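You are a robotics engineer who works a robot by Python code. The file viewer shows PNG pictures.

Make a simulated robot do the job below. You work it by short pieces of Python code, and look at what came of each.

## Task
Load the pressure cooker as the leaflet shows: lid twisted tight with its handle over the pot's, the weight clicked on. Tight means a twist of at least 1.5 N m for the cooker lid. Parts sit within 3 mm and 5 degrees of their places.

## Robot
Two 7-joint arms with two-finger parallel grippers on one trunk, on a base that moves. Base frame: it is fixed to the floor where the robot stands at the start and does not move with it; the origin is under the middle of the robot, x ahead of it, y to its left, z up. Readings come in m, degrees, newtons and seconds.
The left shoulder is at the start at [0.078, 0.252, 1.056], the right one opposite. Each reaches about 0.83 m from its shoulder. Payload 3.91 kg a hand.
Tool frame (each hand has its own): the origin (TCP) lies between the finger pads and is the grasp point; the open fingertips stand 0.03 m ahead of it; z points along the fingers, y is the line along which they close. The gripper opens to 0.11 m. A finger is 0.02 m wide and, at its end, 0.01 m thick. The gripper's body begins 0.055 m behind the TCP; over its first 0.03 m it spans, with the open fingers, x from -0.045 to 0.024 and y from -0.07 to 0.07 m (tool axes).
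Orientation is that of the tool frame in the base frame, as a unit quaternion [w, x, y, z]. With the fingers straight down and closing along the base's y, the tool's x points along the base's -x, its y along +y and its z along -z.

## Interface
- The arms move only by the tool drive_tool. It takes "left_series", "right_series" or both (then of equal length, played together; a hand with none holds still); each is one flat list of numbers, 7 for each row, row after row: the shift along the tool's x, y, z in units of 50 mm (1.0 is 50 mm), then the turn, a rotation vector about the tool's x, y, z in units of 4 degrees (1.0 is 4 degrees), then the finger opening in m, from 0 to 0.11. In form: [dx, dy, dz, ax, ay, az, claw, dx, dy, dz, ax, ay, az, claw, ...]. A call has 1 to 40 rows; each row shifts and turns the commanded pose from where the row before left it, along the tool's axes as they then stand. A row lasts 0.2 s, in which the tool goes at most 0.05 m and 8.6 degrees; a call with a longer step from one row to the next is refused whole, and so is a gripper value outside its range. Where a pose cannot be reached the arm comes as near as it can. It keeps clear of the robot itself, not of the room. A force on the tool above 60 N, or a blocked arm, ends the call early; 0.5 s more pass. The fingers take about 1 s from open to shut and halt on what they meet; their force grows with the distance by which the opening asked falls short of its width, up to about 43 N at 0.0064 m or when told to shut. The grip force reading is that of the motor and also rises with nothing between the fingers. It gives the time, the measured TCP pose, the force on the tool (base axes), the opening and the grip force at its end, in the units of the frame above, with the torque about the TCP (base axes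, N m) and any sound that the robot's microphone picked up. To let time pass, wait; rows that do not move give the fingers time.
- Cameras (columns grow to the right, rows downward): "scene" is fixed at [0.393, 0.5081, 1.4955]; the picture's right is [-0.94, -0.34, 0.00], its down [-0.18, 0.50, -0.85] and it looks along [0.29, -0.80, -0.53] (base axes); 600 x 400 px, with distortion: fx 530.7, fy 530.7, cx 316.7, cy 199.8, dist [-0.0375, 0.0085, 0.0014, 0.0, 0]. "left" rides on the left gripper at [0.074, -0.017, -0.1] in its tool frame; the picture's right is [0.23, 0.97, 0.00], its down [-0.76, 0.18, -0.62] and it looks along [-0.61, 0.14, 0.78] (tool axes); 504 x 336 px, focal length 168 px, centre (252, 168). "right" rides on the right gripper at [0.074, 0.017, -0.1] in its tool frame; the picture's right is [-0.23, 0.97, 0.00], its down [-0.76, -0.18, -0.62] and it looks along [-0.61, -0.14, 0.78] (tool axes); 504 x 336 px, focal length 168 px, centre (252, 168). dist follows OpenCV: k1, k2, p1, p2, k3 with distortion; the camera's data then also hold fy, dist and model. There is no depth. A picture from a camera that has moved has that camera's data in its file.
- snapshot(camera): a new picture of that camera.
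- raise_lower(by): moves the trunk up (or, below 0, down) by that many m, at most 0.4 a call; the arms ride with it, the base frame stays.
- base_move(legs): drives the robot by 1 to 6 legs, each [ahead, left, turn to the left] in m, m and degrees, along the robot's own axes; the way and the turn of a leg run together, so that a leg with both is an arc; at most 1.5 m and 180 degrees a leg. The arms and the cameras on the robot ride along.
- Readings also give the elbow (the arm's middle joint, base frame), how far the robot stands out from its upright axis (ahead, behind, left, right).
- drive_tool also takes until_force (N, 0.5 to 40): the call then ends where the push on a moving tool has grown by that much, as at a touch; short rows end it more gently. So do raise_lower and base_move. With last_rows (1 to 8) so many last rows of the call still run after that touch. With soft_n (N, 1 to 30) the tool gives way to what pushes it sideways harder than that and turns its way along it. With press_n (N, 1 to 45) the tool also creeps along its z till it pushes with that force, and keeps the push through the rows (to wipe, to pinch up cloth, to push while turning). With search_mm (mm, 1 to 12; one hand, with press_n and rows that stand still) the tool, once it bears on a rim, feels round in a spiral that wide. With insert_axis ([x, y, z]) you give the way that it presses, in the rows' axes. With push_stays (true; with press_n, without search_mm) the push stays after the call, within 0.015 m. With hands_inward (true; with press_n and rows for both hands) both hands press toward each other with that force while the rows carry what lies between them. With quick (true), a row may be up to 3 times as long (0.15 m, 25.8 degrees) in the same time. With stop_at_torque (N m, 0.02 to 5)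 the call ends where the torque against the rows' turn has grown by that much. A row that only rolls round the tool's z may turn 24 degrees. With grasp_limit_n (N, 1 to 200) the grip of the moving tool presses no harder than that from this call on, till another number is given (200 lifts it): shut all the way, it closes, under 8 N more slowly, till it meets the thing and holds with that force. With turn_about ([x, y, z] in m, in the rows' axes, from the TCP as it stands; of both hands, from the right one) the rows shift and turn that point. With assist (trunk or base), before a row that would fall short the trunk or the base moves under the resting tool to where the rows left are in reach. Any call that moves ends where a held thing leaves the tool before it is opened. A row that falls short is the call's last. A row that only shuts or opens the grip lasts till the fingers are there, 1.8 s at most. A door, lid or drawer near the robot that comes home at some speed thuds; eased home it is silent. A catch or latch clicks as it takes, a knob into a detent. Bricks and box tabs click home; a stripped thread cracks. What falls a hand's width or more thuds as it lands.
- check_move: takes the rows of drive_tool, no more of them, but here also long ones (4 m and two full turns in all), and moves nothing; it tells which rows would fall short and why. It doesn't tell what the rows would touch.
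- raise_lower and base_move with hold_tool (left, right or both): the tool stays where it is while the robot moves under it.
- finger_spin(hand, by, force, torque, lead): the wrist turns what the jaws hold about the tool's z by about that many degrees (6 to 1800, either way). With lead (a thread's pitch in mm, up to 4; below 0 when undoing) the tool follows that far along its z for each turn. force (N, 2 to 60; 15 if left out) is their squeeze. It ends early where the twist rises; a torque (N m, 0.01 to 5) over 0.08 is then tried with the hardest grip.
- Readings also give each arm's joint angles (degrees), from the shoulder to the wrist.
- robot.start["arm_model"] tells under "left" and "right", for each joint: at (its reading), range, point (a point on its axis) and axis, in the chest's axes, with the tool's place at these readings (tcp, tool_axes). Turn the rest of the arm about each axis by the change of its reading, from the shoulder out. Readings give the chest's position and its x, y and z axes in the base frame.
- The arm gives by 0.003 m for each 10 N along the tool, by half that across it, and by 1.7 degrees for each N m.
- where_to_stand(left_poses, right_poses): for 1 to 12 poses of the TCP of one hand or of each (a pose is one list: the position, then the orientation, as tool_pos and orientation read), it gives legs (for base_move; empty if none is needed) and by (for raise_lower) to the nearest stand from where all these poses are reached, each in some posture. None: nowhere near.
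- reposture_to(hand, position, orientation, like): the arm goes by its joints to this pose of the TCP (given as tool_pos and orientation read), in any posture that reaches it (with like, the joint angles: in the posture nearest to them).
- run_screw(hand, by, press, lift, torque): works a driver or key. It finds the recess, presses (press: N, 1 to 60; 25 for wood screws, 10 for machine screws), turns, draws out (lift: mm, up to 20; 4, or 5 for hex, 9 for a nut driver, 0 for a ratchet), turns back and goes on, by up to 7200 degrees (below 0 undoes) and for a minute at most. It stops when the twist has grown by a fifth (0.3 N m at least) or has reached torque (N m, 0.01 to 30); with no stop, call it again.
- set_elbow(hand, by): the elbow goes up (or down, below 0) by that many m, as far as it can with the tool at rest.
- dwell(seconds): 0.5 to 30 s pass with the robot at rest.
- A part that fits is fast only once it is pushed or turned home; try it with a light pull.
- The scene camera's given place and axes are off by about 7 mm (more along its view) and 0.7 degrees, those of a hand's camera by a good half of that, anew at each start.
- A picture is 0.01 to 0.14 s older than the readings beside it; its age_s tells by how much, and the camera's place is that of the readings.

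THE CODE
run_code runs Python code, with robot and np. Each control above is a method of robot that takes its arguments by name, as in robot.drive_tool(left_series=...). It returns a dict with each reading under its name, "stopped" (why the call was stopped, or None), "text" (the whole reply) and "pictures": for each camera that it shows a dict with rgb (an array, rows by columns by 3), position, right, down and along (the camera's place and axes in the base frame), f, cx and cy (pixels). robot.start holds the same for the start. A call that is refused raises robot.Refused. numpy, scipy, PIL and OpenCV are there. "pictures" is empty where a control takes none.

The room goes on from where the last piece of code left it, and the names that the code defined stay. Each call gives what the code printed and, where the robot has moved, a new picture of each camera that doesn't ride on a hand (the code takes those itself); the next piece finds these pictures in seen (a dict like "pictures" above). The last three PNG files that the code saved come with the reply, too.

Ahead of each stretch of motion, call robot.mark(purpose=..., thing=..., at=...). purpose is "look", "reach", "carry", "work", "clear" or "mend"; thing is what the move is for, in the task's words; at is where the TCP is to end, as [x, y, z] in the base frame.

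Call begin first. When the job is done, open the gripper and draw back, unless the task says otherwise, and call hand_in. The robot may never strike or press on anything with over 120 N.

Request:
begin()

```text
The code runs in /workdir/runs/start0.
t: 0.0
left_tool_pos: [0.4303, 0.0467, 1.2535]
left_orientation: [0.0, 0.0, 1.0, 0.0]
left_contact_force: [0.8, -0.4, -0.3]
left_ft_torque: [-0.02, 0.02, 0.0]
left_gripper_width: 0.11
left_grasp_force: 0.0
left_joint angles: [168.2, 11.6, -86.4, 69.0, -49.5, 115.2, -111.6]
left_elbow: [0.3086, 0.2899, 1.2952]
right_tool_pos: [0.3978, -0.3839, 1.228]
right_orientation: [0.002, 0.0, 1.0, 0.0]
right_contact_force: [-0.5, 0.3, -0.3]
right_ft_torque: [0.0, 0.05, 0.0]
right_gripper_width: 0.1099
right_grasp_force: 0.1
right_joint angles: [24.7, 132.9, 37.7, 88.4, 135.2, -110.6, 24.9]
right_elbow: [0.1341, -0.4826, 1.2905]
trunk travel left (down, up): [-0.319, 0.195]
robot x, y, heading: [0.0017, 0.0001, -0.2]
stands out: [0.477, 0.313, 0.358, 0.562]
chest position: [0.0601, -0.0006, 1.0673]
chest axes: [[0.8425, 0.0, -0.5386], [0.0, 1.0, 0.0], [0.5386, 0.0, 0.8425]]
at 0 s; pictures: scene
```

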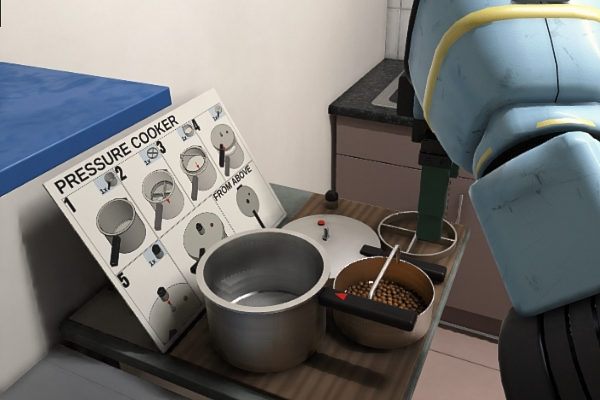

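```python
from PIL import Image
import cv2
print(robot.start.keys())
P={}
for c in ['scene','left','right']:
    r=robot.snapshot(camera=c)
    p=r['pictures'][c]; P[c]=p
    print(c,{k:v for k,v in p.items() if k!='rgb'})
    im=Image.fromarray(p['rgb']); im=im.resize((im.width*3,im.height*3),Image.LANCZOS); im.save(f'{c}0.png')
print(robot.start['arm_model'])
```

```text
dict_keys(['stopped', 'text', 't', 'left_tool_pos', 'left_orientation', 'left_contact_force', 'left_ft_torque', 'left_gripper_width', 'left_grasp_force', 'left_joint angles', 'left_elbow', 'right_tool_pos', 'right_orientation', 'right_contact_force', 'right_ft_torque', 'right_gripper_width', 'right_grasp_force', 'right_joint angles', 'right_elbow', 'trunk travel left (down, up)', 'robot x, y, heading', 'stands out', 'chest position', 'chest axes', 'pictures', 'arm_model'])
scene {'position': array([0.393 , 0.5081, 1.4955]), 'right': array([-0.9406, -0.3396,  0.    ]), 'down': array([-0.1793,  0.4965, -0.8493]), 'along': array([ 0.2884, -0.7989, -0.5279]), 'f': 530.7, 'cx': 316.7, 'cy': 199.8, 'fy': 530.7, 'dist': array([-0.0375,  0.0085,  0.0014,  0.    ,  0.    ]), 'model': 'radial', 'age_s': 0.034}
left {'position': array([0.3551, 0.0298, 1.3531]), 'right': array([-2.278e-01,  9.738e-01, -8.000e-04]), 'down': array([0.7619, 0.1788, 0.6226]), 'along': array([ 0.6063,  0.1412, -0.7826]), 'f': 167.6, 'cx': 252.0, 'cy': 168.0, 'age_s': 0.028}
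right {'position': array([ 0.3233, -0.3684,  1.3286]), 'right': array([2.279e-01, 9.737e-01, 5.000e-04]), 'down': array([ 0.7604, -0.1783,  0.6245]), 'along': array([ 0.6081, -0.1419, -0.781 ]), 'f': 167.6, 'cx': 252.0, 'cy': 168.0, 'age_s': 0.025}
{'left': {'at': [168.25, 11.59, -86.41, 69.02, -49.53, 115.17, -111.65], 'range': [[-66.0, 170.0], [-23.0, 147.0], [-147.0, 147.0], [2.0, 144.0], [-164.0, 164.0], [-115.0, 115.0], [-172.0, 172.0]], 'point': [[0.02, 0.182, 0.0], [0.02, 0.252, 0.0], [0.0399, 0.2721, 0.0958], [0.0858, 0.2895, 0.3255], [0.0967, 0.223, 0.403], [0.1077, 0.0473, 0.5155], [0.1373, 0.0473, 0.4692]], 'axis': [[0.0, -1.0, 0.0], [-0.979, 0.0, 0.2037], [-0.1995, -0.2009, -0.9591], [0.9797, -0.0613, -0.1909], [-0.0523, 0.8409, -0.5386], [0.7831, 0.3692, 0.5004], [-0.5386, 0.0004, 0.8426]], 'slides': [False, False, False, False, False, False, False], 'tcp': [0.21, 0.0472, 0.3554], 'tool_axes': [[-0.8426, -0.0004, -0.5386], [-0.0001, 1.0, -0.0006], [0.5386, -0.0004, -0.8426]]}, 'right': {'at': [24.66, 132.87, 37.65, 88.38, 135.18, -110.63, 24.93], 'range': [[-66.0, 170.0], [-23.0, 147.0], [-147.0, 147.0], [2.0, 144.0], [-164.0, 164.0], [-115.0, 115.0], [-172.0, 172.0]], 'point': [[0.02, -0.182, 0.0], [0.02, -0.252, 0.0], [-0.0083, -0.3252, 0.0617], [-0.0585, -0.4835, 0.2279], [-0.0159, -0.467, 0.3199], [0.0937, -0.3846, 0.4775], [0.1234, -0.3846, 0.4312]], 'axis': [[0.0, -1.0, 0.0], [-0.9088, 0.0, -0.4172], [-0.2838, -0.7329, 0.6183], [-0.7972, 0.5386, 0.2725], [0.5245, 0.3946, 0.7544], [0.3549, -0.9068, 0.2276], [0.5395, -0.0002, -0.842]], 'slides': [False, False, False, False, False, False, False], 'tcp': [0.1962, -0.3846, 0.3176], 'tool_axes': [[-0.842, -0.0002, -0.5395], [0.0, 1.0, -0.0002], [0.5395, -0.0002, -0.842]]}}
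at 0 s; pictures: scene0.png, left0.png, right0.png
```

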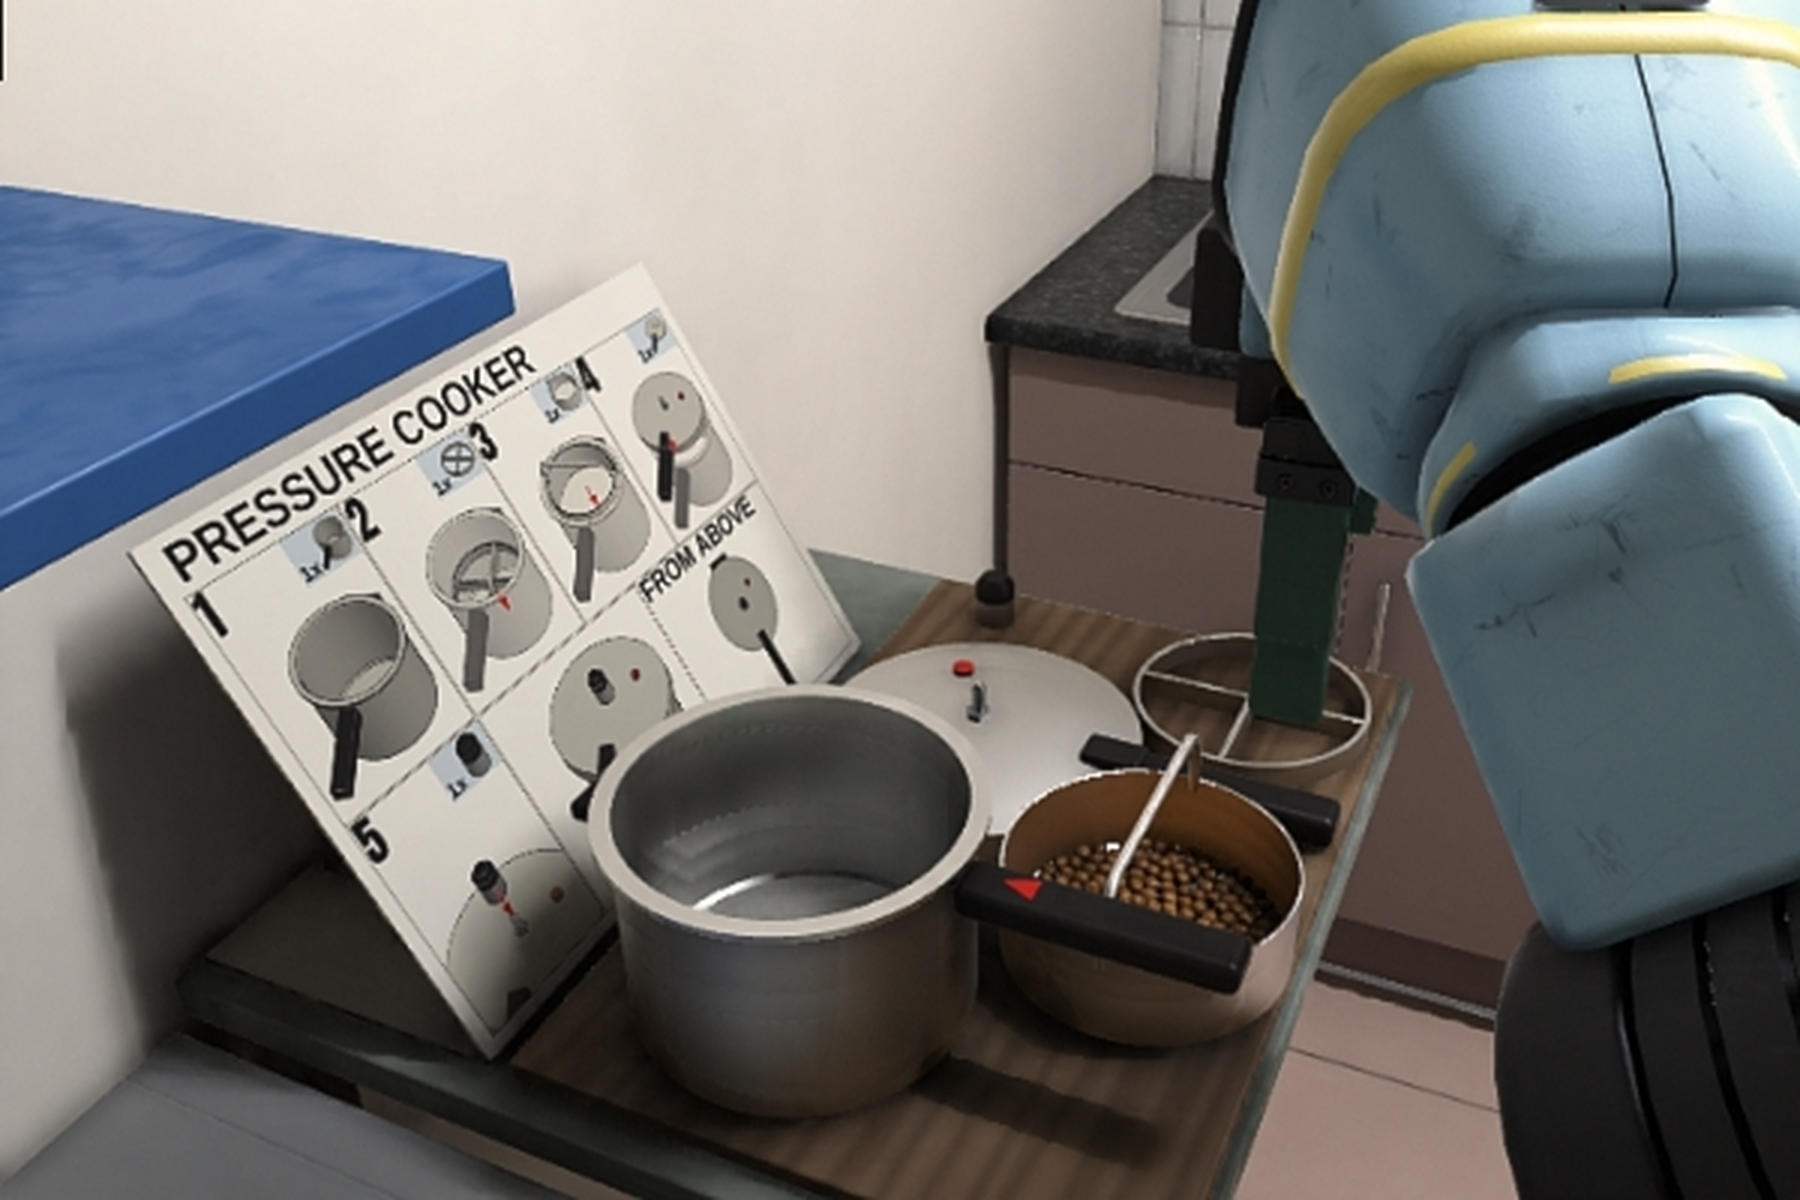

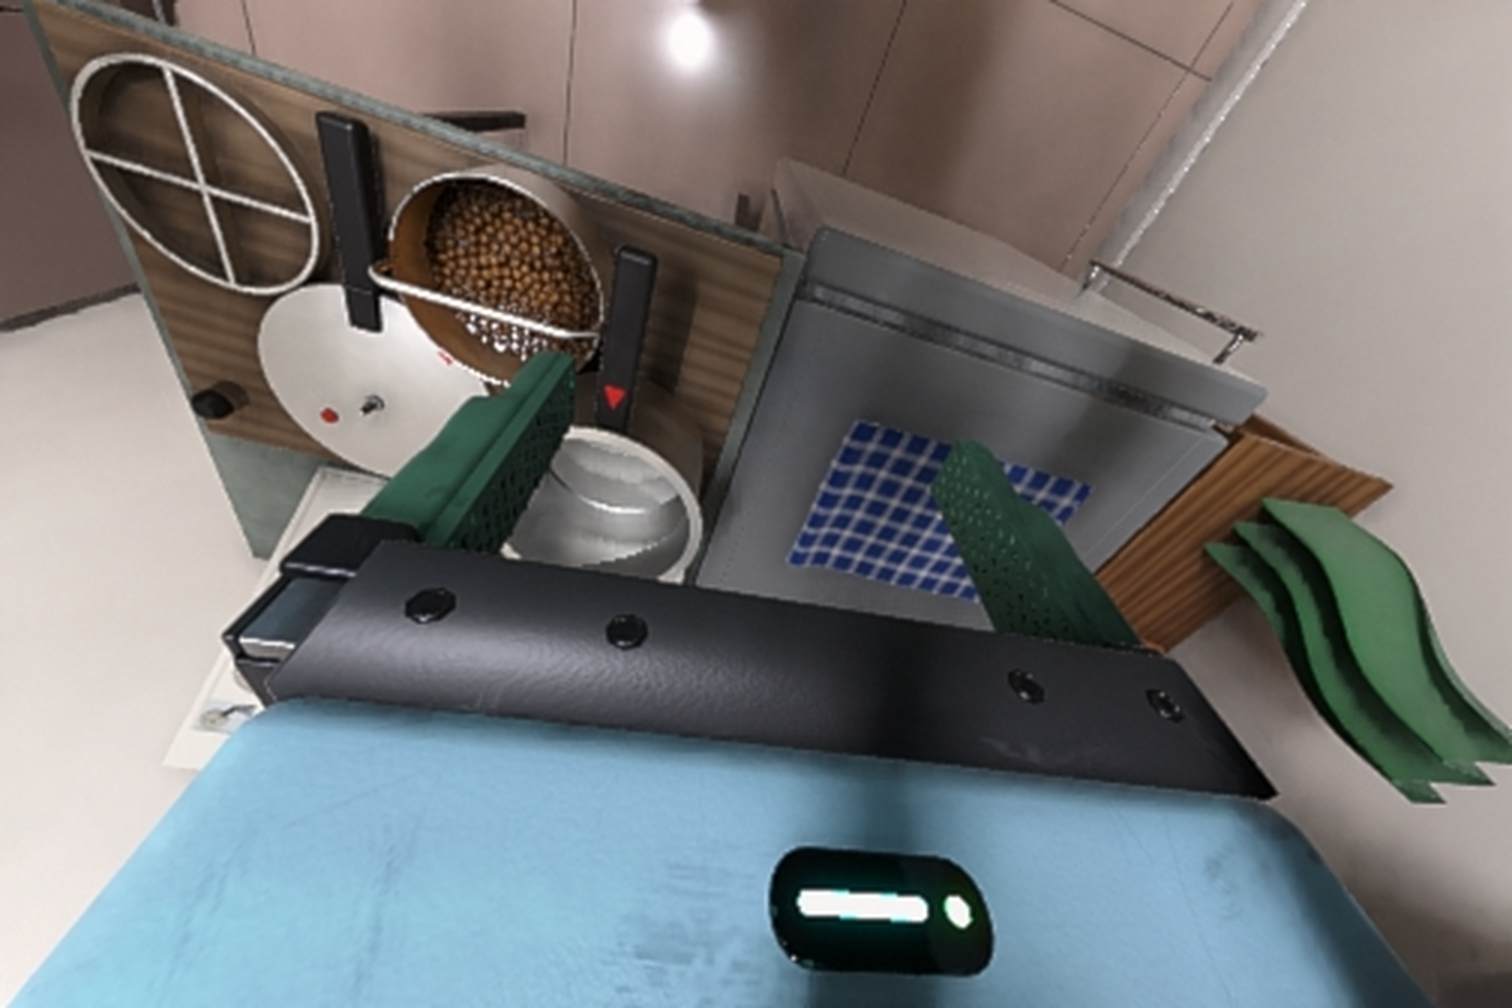

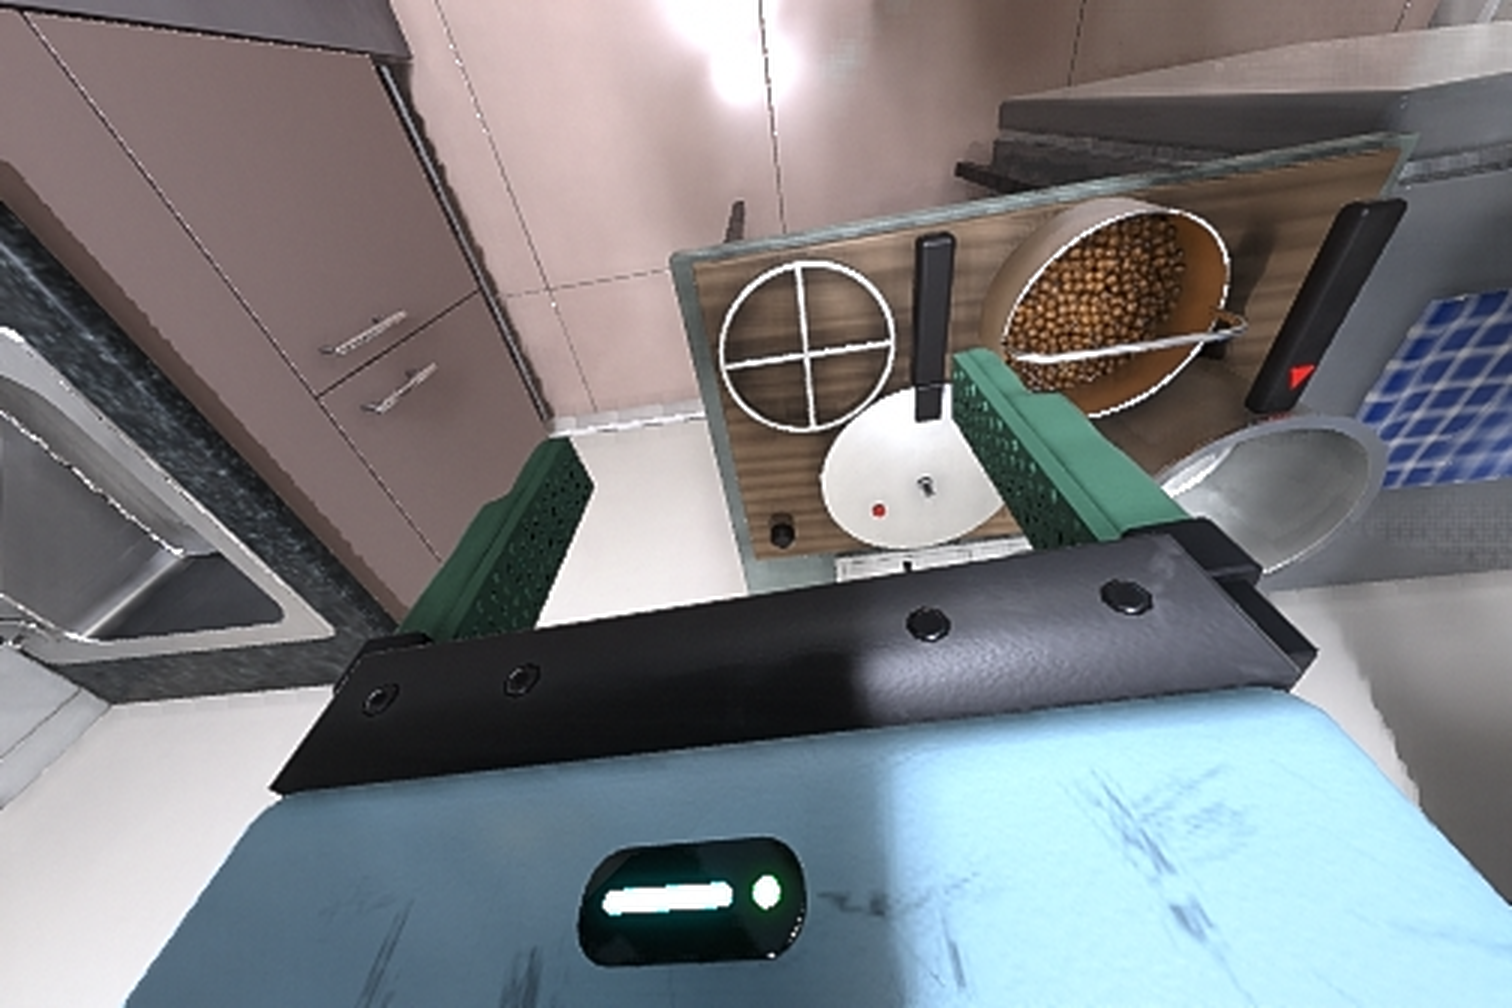

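```python
def avgsnap(c,n=6):
    ps=[robot.snapshot(camera=c)['pictures'][c] for i in range(n)]
    p=dict(ps[0]); p['rgb']=np.clip(np.mean([q['rgb'].astype(float) for q in ps],0)+.5,0,255).astype(np.uint8)
    print(c,'noise',np.std(ps[0]['rgb'].astype(float)-ps[1]['rgb']))
    return p
for c in P: P[c]=avgsnap(c)
S0=P['scene'];L0=P['left'];R0=P['right']
src=np.float32([[130,550],[641,262],[860,645],[492,1058]])/3
W,H=1600,1200
M=cv2.getPerspectiveTransform(src,np.float32([[0,0],[W,0],[W,H],[0,H]]))
o=cv2.warpPerspective(S0['rgb'],M,(W,H),flags=cv2.INTER_CUBIC)
Image.fromarray(o).save('leaf.png')
def crop(p,x0,y0,x1,y1,s,name,grid=True,gamma=1):
    a=p['rgb'][y0:y1,x0:x1]
    a=(255*(a/255.)**gamma).astype(np.uint8)
    a=cv2.resize(a,None,fx=s,fy=s,interpolation=cv2.INTER_CUBIC).copy()
    if grid:
        for x in range((x0+9)//10*10,x1,10):
            X=int((x-x0+.5)*s); cv2.line(a,(X,0),(X,10),(255,255,0),1); cv2.putText(a,str(x),(X-12,24),0,.4,(255,255,0),1)
            for y in range((y0+9)//10*10,y1,10):
                cv2.circle(a,(X,int((y-y0+.5)*s)),1,(0,255,255),-1)
        for y in range((y0+9)//10*10,y1,10):
            Y=int((y-y0+.5)*s); cv2.line(a,(0,Y),(10,Y),(255,255,0),1); cv2.putText(a,str(y),(12,Y+4),0,.4,(255,255,0),1)
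    Image.fromarray(a).save(name)
crop(S0,130,90,290,250,8,'a.png',False)
crop(S0,270,180,480,360,7,'b.png')
```

```text
scene noise 1.0803636372125411
left noise 1.42503413544068
right noise 1.100470472969949
at 0 s; pictures: leaf.png, a.png, b.png
```

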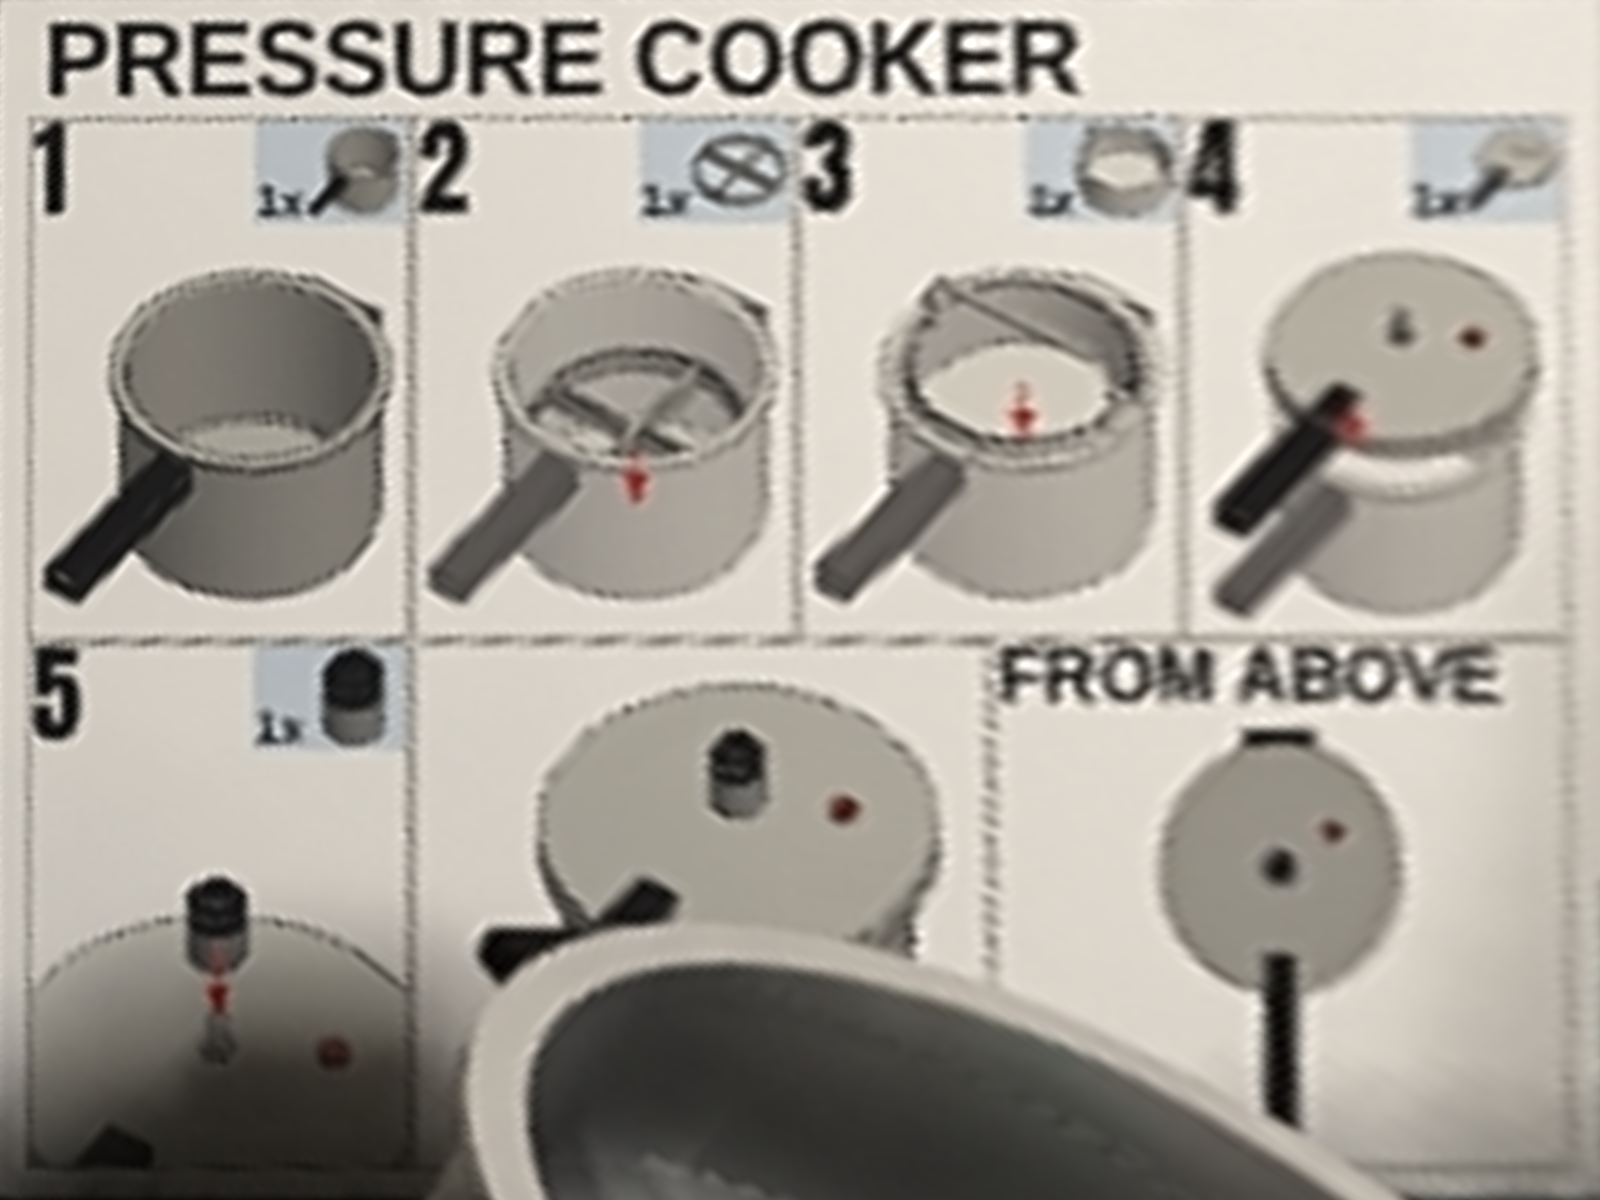

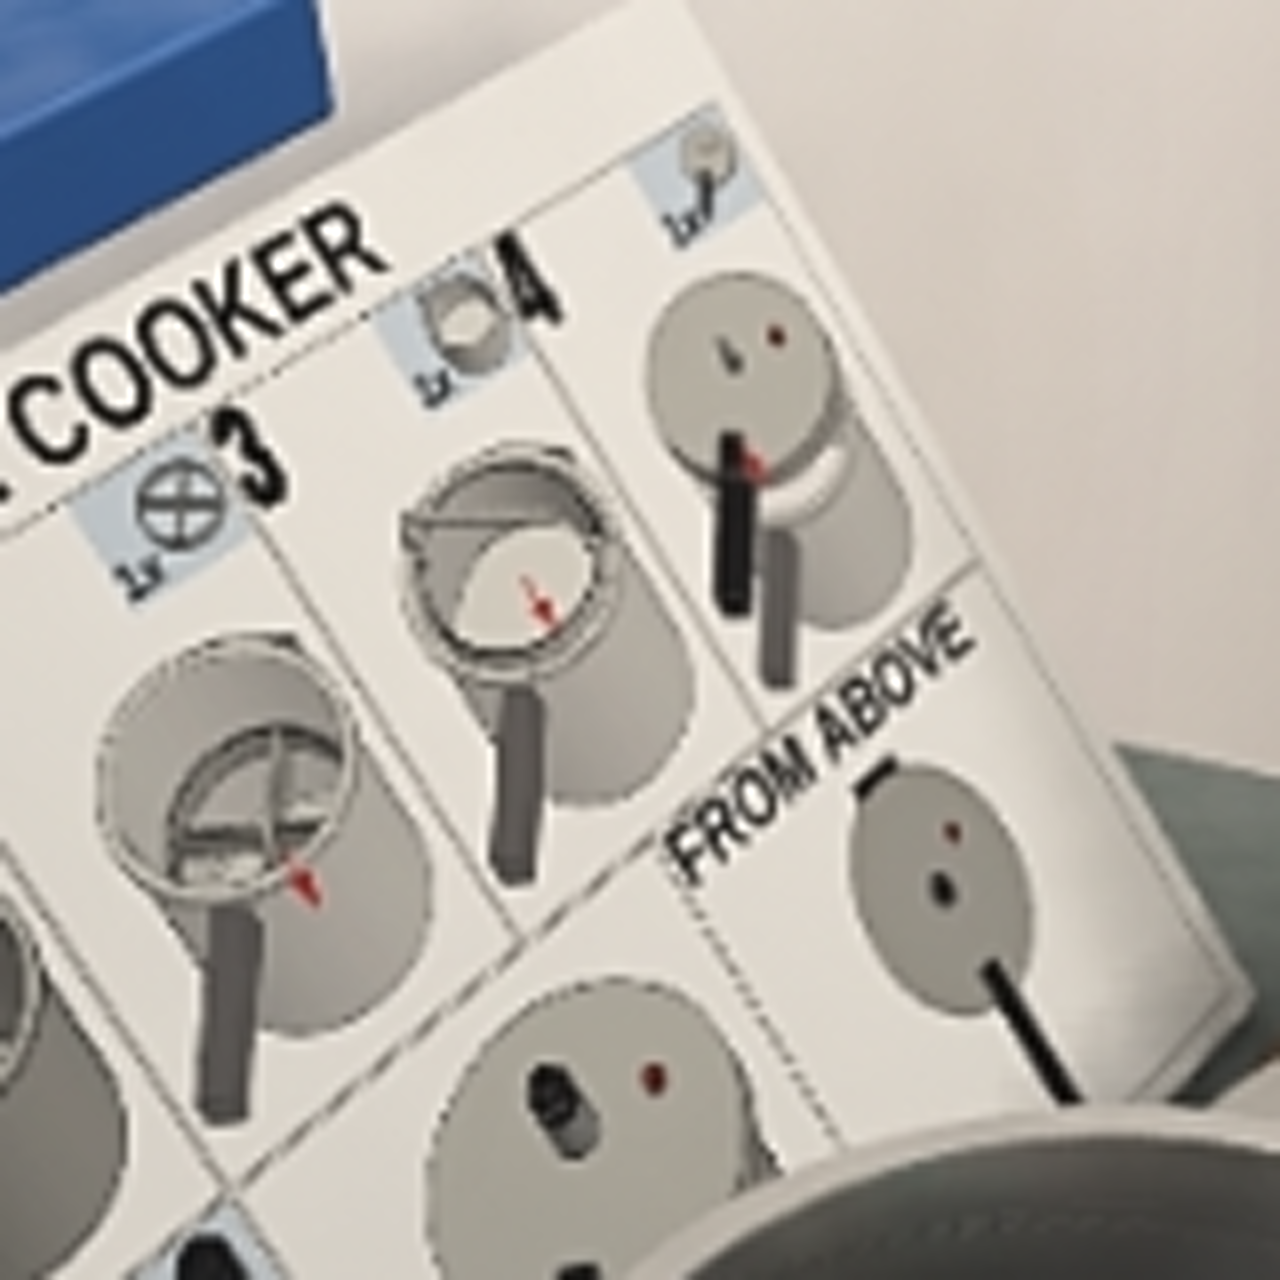

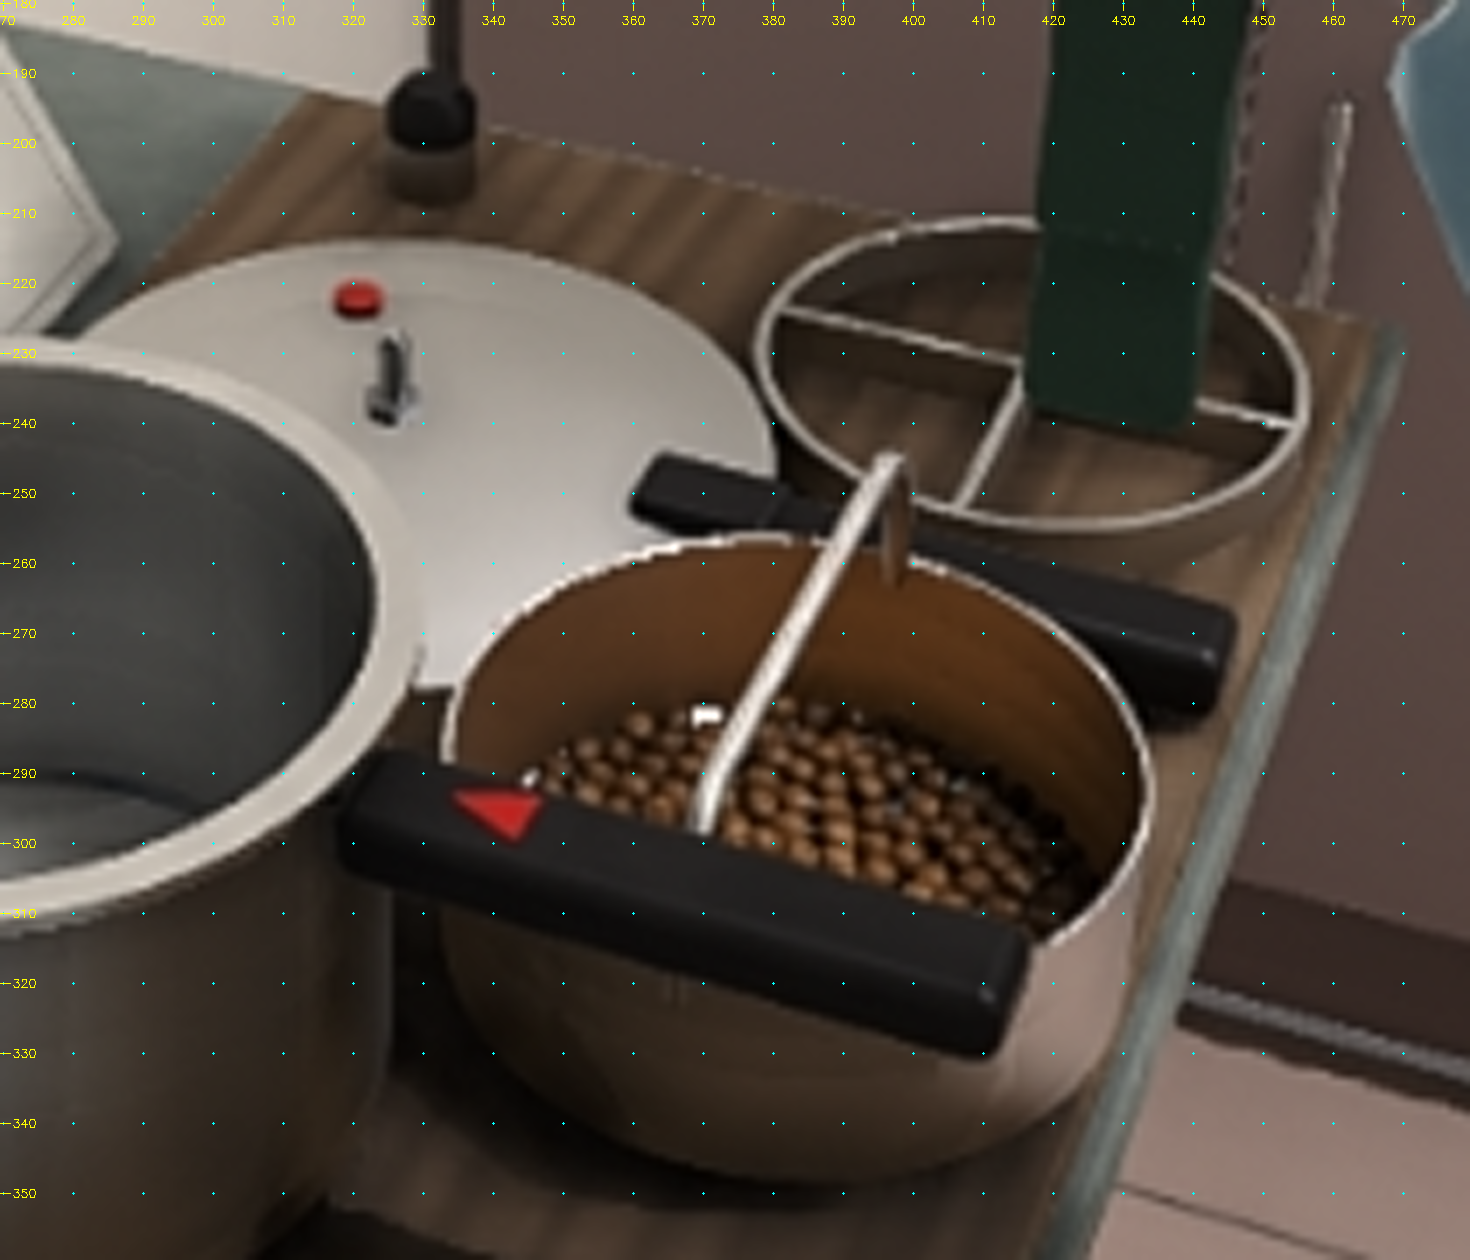

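```python
crop(L0,10,5,250,200,6,'a.png')
crop(R0,215,40,480,205,6,'b.png')
crop(S0,180,215,430,385,6,'c.png',gamma=.7)
```

```text
at 0 s; pictures: a.png, b.png, c.png
```

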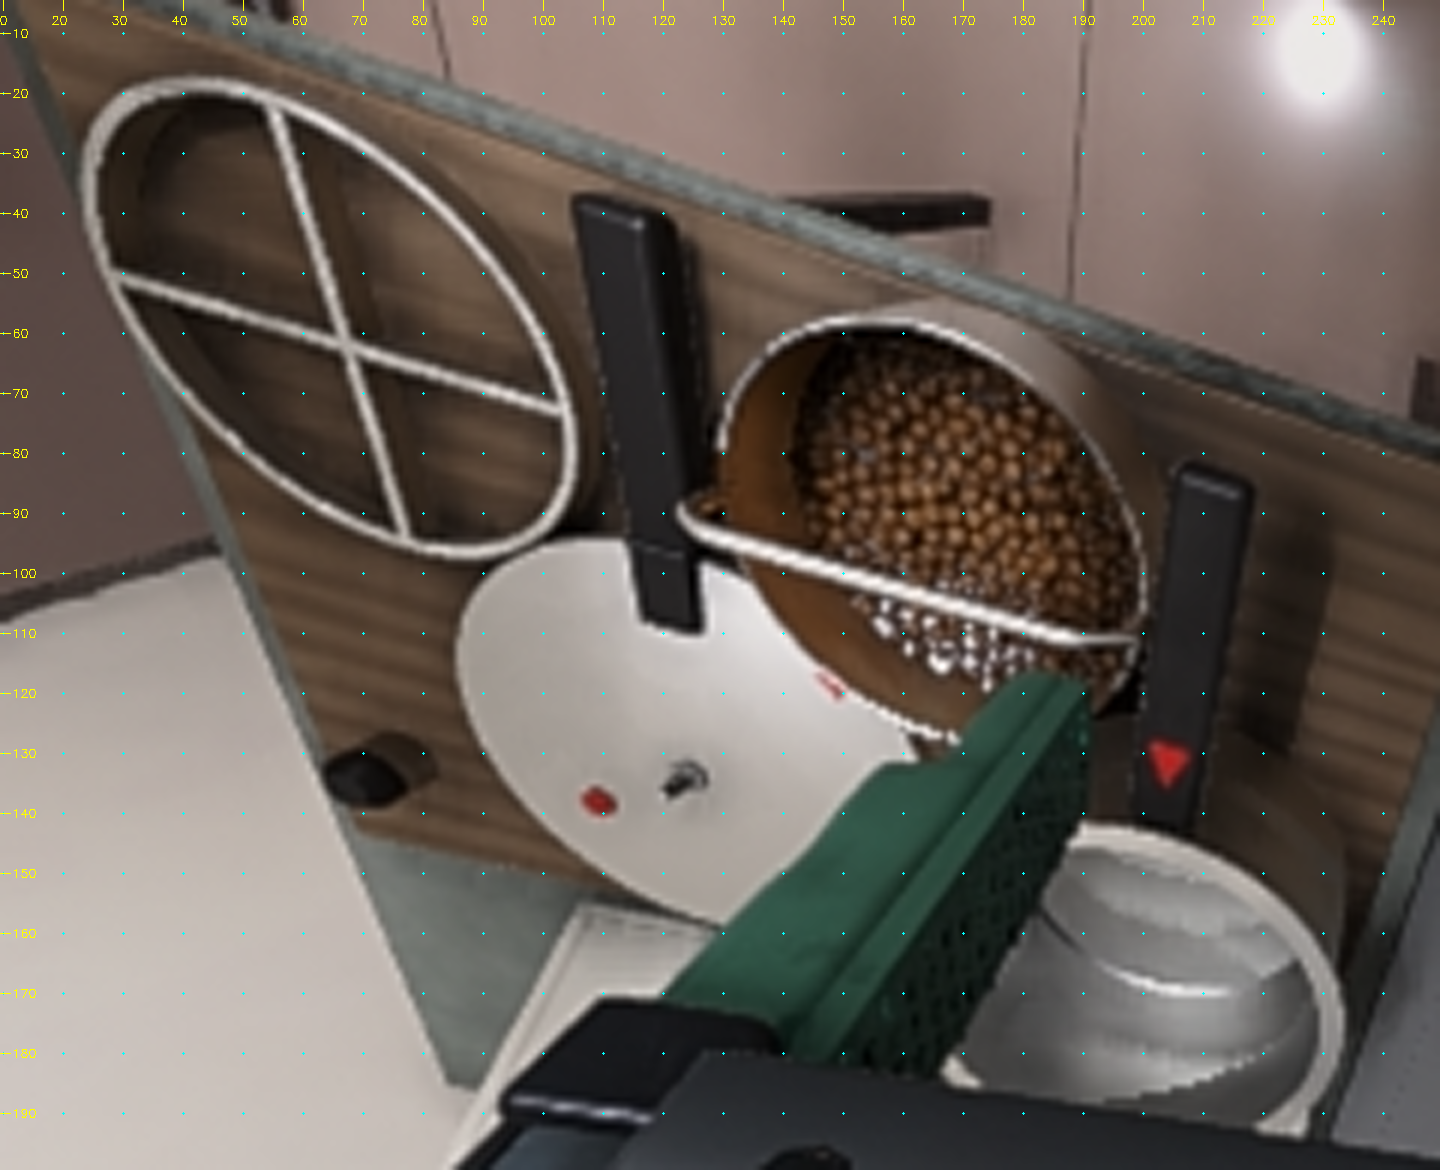

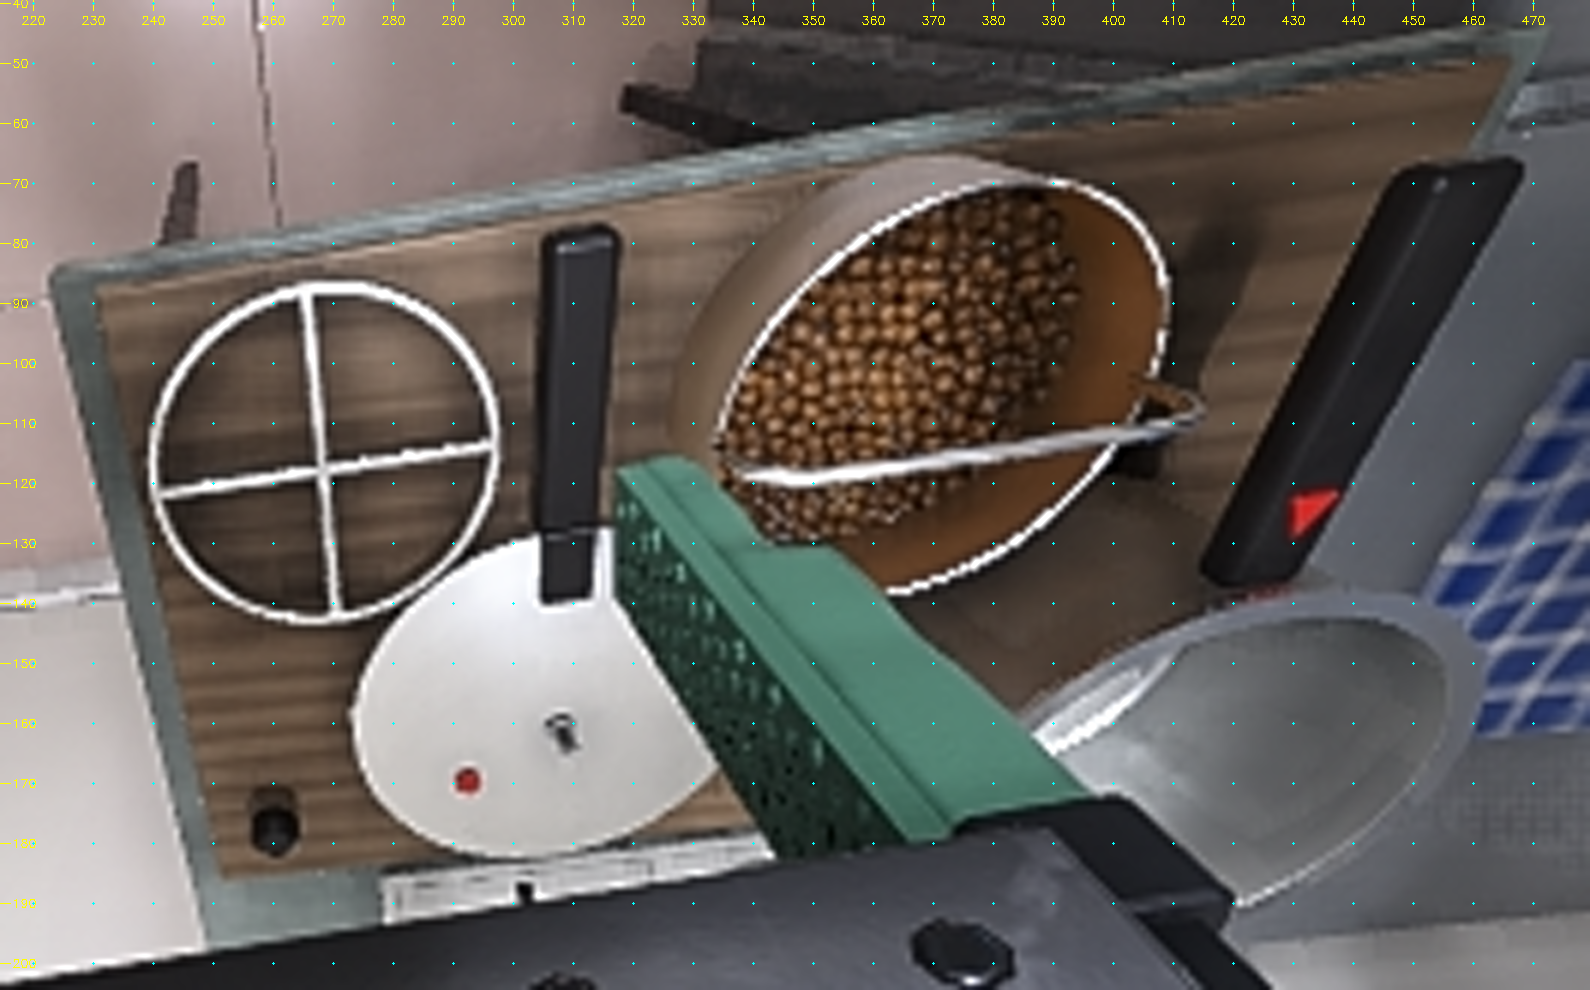

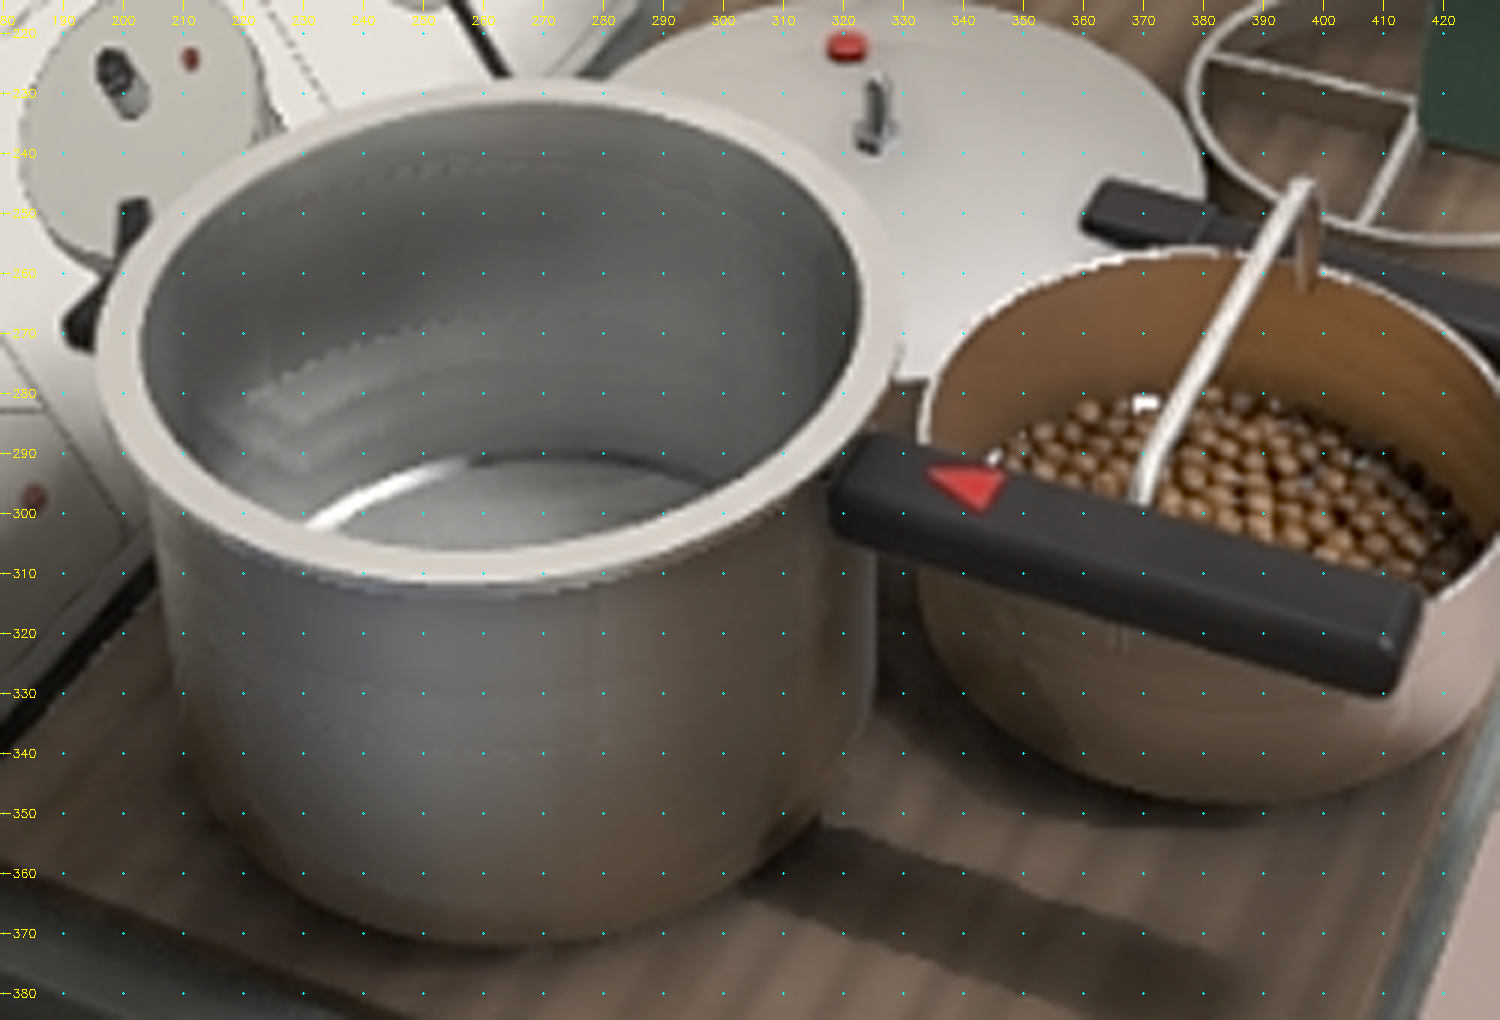

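```python
from scipy.spatial.transform import Rotation as Rot
from scipy.optimize import least_squares
np.set_printoptions(precision=4,suppress=True,linewidth=150)
def camR(p):
    R=np.array([p['right'],p['down'],p['along']]).T
    u,s,vt=np.linalg.svd(R); return u@vt
def proj(p,X):
    X=np.atleast_2d(X); c=(X-p['position'])@camR(p)
    x=c[:,0]/c[:,2]; y=c[:,1]/c[:,2]
    if 'dist' in p:
        k1,k2,p1,p2,k3=p['dist']; r2=x*x+y*y; g=1+k1*r2+k2*r2*r2
        x,y=x*g+2*p1*x*y+p2*(r2+2*x*x), y*g+p1*(r2+2*y*y)+2*p2*x*y
    return np.c_[x*p['f']+p['cx']-.5,y*p['f']+p['cy']-.5]
def ray(p,uv):
    uv=np.atleast_2d(np.array(uv,float))+.5
    if 'dist' in p:
        K=np.array([[p['f'],0,p['cx']],[0,p['f'],p['cy']],[0,0,1]])
        xy=cv2.undistortPoints(uv.reshape(-1,1,2),K,np.array(p['dist'])).reshape(-1,2)
    else: xy=(uv-[p['cx'],p['cy']])/p['f']
    d=np.c_[xy,np.ones(len(xy))]@camR(p).T
    return d/np.linalg.norm(d,axis=1)[:,None]
def onz(p,uv,z):
    d=ray(p,uv); return p['position']+d*((z-p['position'][2])/d[:,2])[:,None]
def tri(obs):
    A=np.zeros((3,3));b=np.zeros(3)
    for p,uv in obs:
        d=ray(p,uv)[0];M=np.eye(3)-np.outer(d,d);A+=M;b+=M@p['position']
    X=np.linalg.solve(A,b)
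    return X,[ (proj(p,X)[0]-uv).round(1) for p,uv in obs]
def cv(x0,y0,s): return lambda X,Y:(x0+X/s-.5,y0+Y/s-.5)
l=cv(10,5,6); r_=cv(215,40,6); s1=cv(270,180,7); s2=cv(180,215,6); f3=cv(0,0,3)
F={
'triv_c':dict(L=l(347,349),R=r_(323,470)),
'triv_+x':dict(L=l(405,545),R=r_(337,618),S=s1(772,308)),
'triv_-x':dict(L=l(270,100),R=r_(307,292),S=s1(1298,425)),
'triv_+y':dict(L=l(567,411),R=r_(494,444),S=s1(958,513)),
'triv_-y':dict(L=l(110,277),R=r_(157,496)),
'red':dict(L=l(597,802),R=r_(468,781),S=s1(358,295)),
'arrow_tip':dict(L=l(1167,791),R=r_(1292,538),S=s1(452,795)),
'arrow_-y':dict(L=l(1148,740),R=r_(1293,495),S=s1(545,797)),
'arrow_+y':dict(L=l(1190,749),R=r_(1342,488),S=s1(516,841)),
'wtop':dict(L=l(352,783),R=r_(275,836),S=s1(431,92)),
'vent':dict(L=l(670,790),R=r_(567,745),S=s1(394,335)),
'lidh_in-y':dict(L=l(641,622),R=r_(541,605),S=s1(664,452)),
'lidh_in+y':dict(L=l(697,635),R=r_(593,598),S=s1(630,497)),
'mat_-x-y':dict(R=r_(97,290),S=s1(1378,326)),
'mat_+x-y':dict(L=l(358,835),R=r_(222,879),S=s1(308,92)),
'mat_-x+y':dict(L=f3(786,258),R=r_(1512,55)),
'leaf_br':dict(L=l(580,902),R=r_(382,875),S=s1(119,240)),
}
C={'L':L0,'R':R0,'S':S0}
for k,v in F.items():
    print(k,*tri([(C[c],uv) for c,uv in v.items()]))
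    if len(v)==3: print('     LR',*tri([(C[c],v[c]) for c in 'LR']))
```

```text
triv_c [ 0.4993 -0.3646  0.9093] [array([-0. ,  0.1]), array([-0., -0.])]
triv_+x [ 0.5762 -0.3719  0.8962] [array([ 4.5, -0.2]), array([-0.8, -1.2]), array([-1. , -4.8])]
     LR [ 0.5723 -0.3703  0.9108] [array([ 0., -0.]), array([0., 0.])]
triv_-x [ 0.426  -0.3599  0.8974] [array([4.8, 0.7]), array([-0.9, -1.8]), array([-1.7, -3.9])]
     LR [ 0.4262 -0.3586  0.9095] [array([0.1, 0.7]), array([-0. , -0.6])]
triv_+y [ 0.5058 -0.2914  0.8961] [array([3.5, 0.2]), array([-0.8, -1.5]), array([-1.4, -4.1])]
     LR [ 0.5044 -0.2917  0.9075] [array([-0. ,  0.4]), array([-0. , -0.4])]
triv_-y [ 0.4935 -0.4372  0.9108] [array([0. , 0.2]), array([-0. , -0.1])]
red [ 0.6839 -0.319   0.9088] [array([ 3. , -0.4]), array([-0.6, -1.2]), array([-0.8, -4.5])]
     LR [ 0.6788 -0.3188  0.9206] [array([-0.,  0.]), array([-0., -0.])]
arrow_tip [ 0.5643 -0.0333  0.9941] [array([ 1.8, -0.5]), array([-1.1, -1.4]), array([-1.8, -4. ])]
     LR [ 0.5634 -0.0363  1.0004] [array([-0. ,  0.2]), array([ 0. , -0.2])]
arrow_-y [ 0.5458 -0.0406  0.9936] [array([2.3, 0.2]), array([-1.7, -1.6]), array([-0.9, -4.3])]
     LR [ 0.5435 -0.0443  1.0018] [array([-0.1,  0.5]), array([ 0. , -0.6])]
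arrow_+y [ 0.5467 -0.0252  0.9937] [array([2. , 0.5]), array([-1.6, -1.6]), array([-0.7, -3.8])]
     LR [ 0.5443 -0.0288  1.0013] [array([-0.2,  0.7]), array([ 0.1, -0.8])]
wtop [ 0.6973 -0.4273  0.912 ] [array([ 3.9, -0.3]), array([-0.6, -1. ]), array([-0.3, -4.2])]
     LR [ 0.6904 -0.4245  0.9252] [array([ 0. , -0.1]), array([0. , 0.1])]
vent [ 0.6561 -0.2713  0.9288] [array([ 2. , -0.1]), array([-0.5, -0.8]), array([-0.4, -3. ])]
     LR [ 0.6529 -0.2716  0.9364] [array([-0. ,  0.1]), array([-0. , -0.1])]
lidh_in-y [ 0.5837 -0.2767  0.9078] [array([ 2.9, -0.3]), array([-0.7, -1.5]), array([-1.5, -4.5])]
     LR [ 0.5816 -0.2773  0.9184] [array([-0.1,  0.3]), array([-0. , -0.3])]
lidh_in+y [ 0.5852 -0.2534  0.9084] [array([3.1, 0.2]), array([-0.9, -1.5]), array([-0.9, -4.3])]
     LR [ 0.5819 -0.2543  0.9198] [array([-0.1,  0.4]), array([-0. , -0.4])]
mat_-x-y [ 0.411  -0.443   0.8731] [array([-0.3, -2. ]), array([-2.1, -1. ])]
mat_+x-y [ 0.7551 -0.471   0.8784] [array([ 3.9, -1. ]), array([-0.5, -1.1]), array([-0.8, -5.1])]
     LR [ 0.7474 -0.4674  0.8937] [array([ 0.1, -0.3]), array([0. , 0.3])]
mat_-x+y [0.4518 0.0777 0.8861] [array([-0.3,  0.9]), array([ 0.5, -1.2])]
leaf_br [ 0.7809 -0.3737  0.8732] [array([ 3.1, -0.8]), array([-0.6, -0.8]), array([-0.6, -4.7])]
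     LR [ 0.773  -0.3722  0.8872] [array([ 0.1, -0.3]), array([0. , 0.3])]
at 0 s; pictures: none, as the robot has not moved
```

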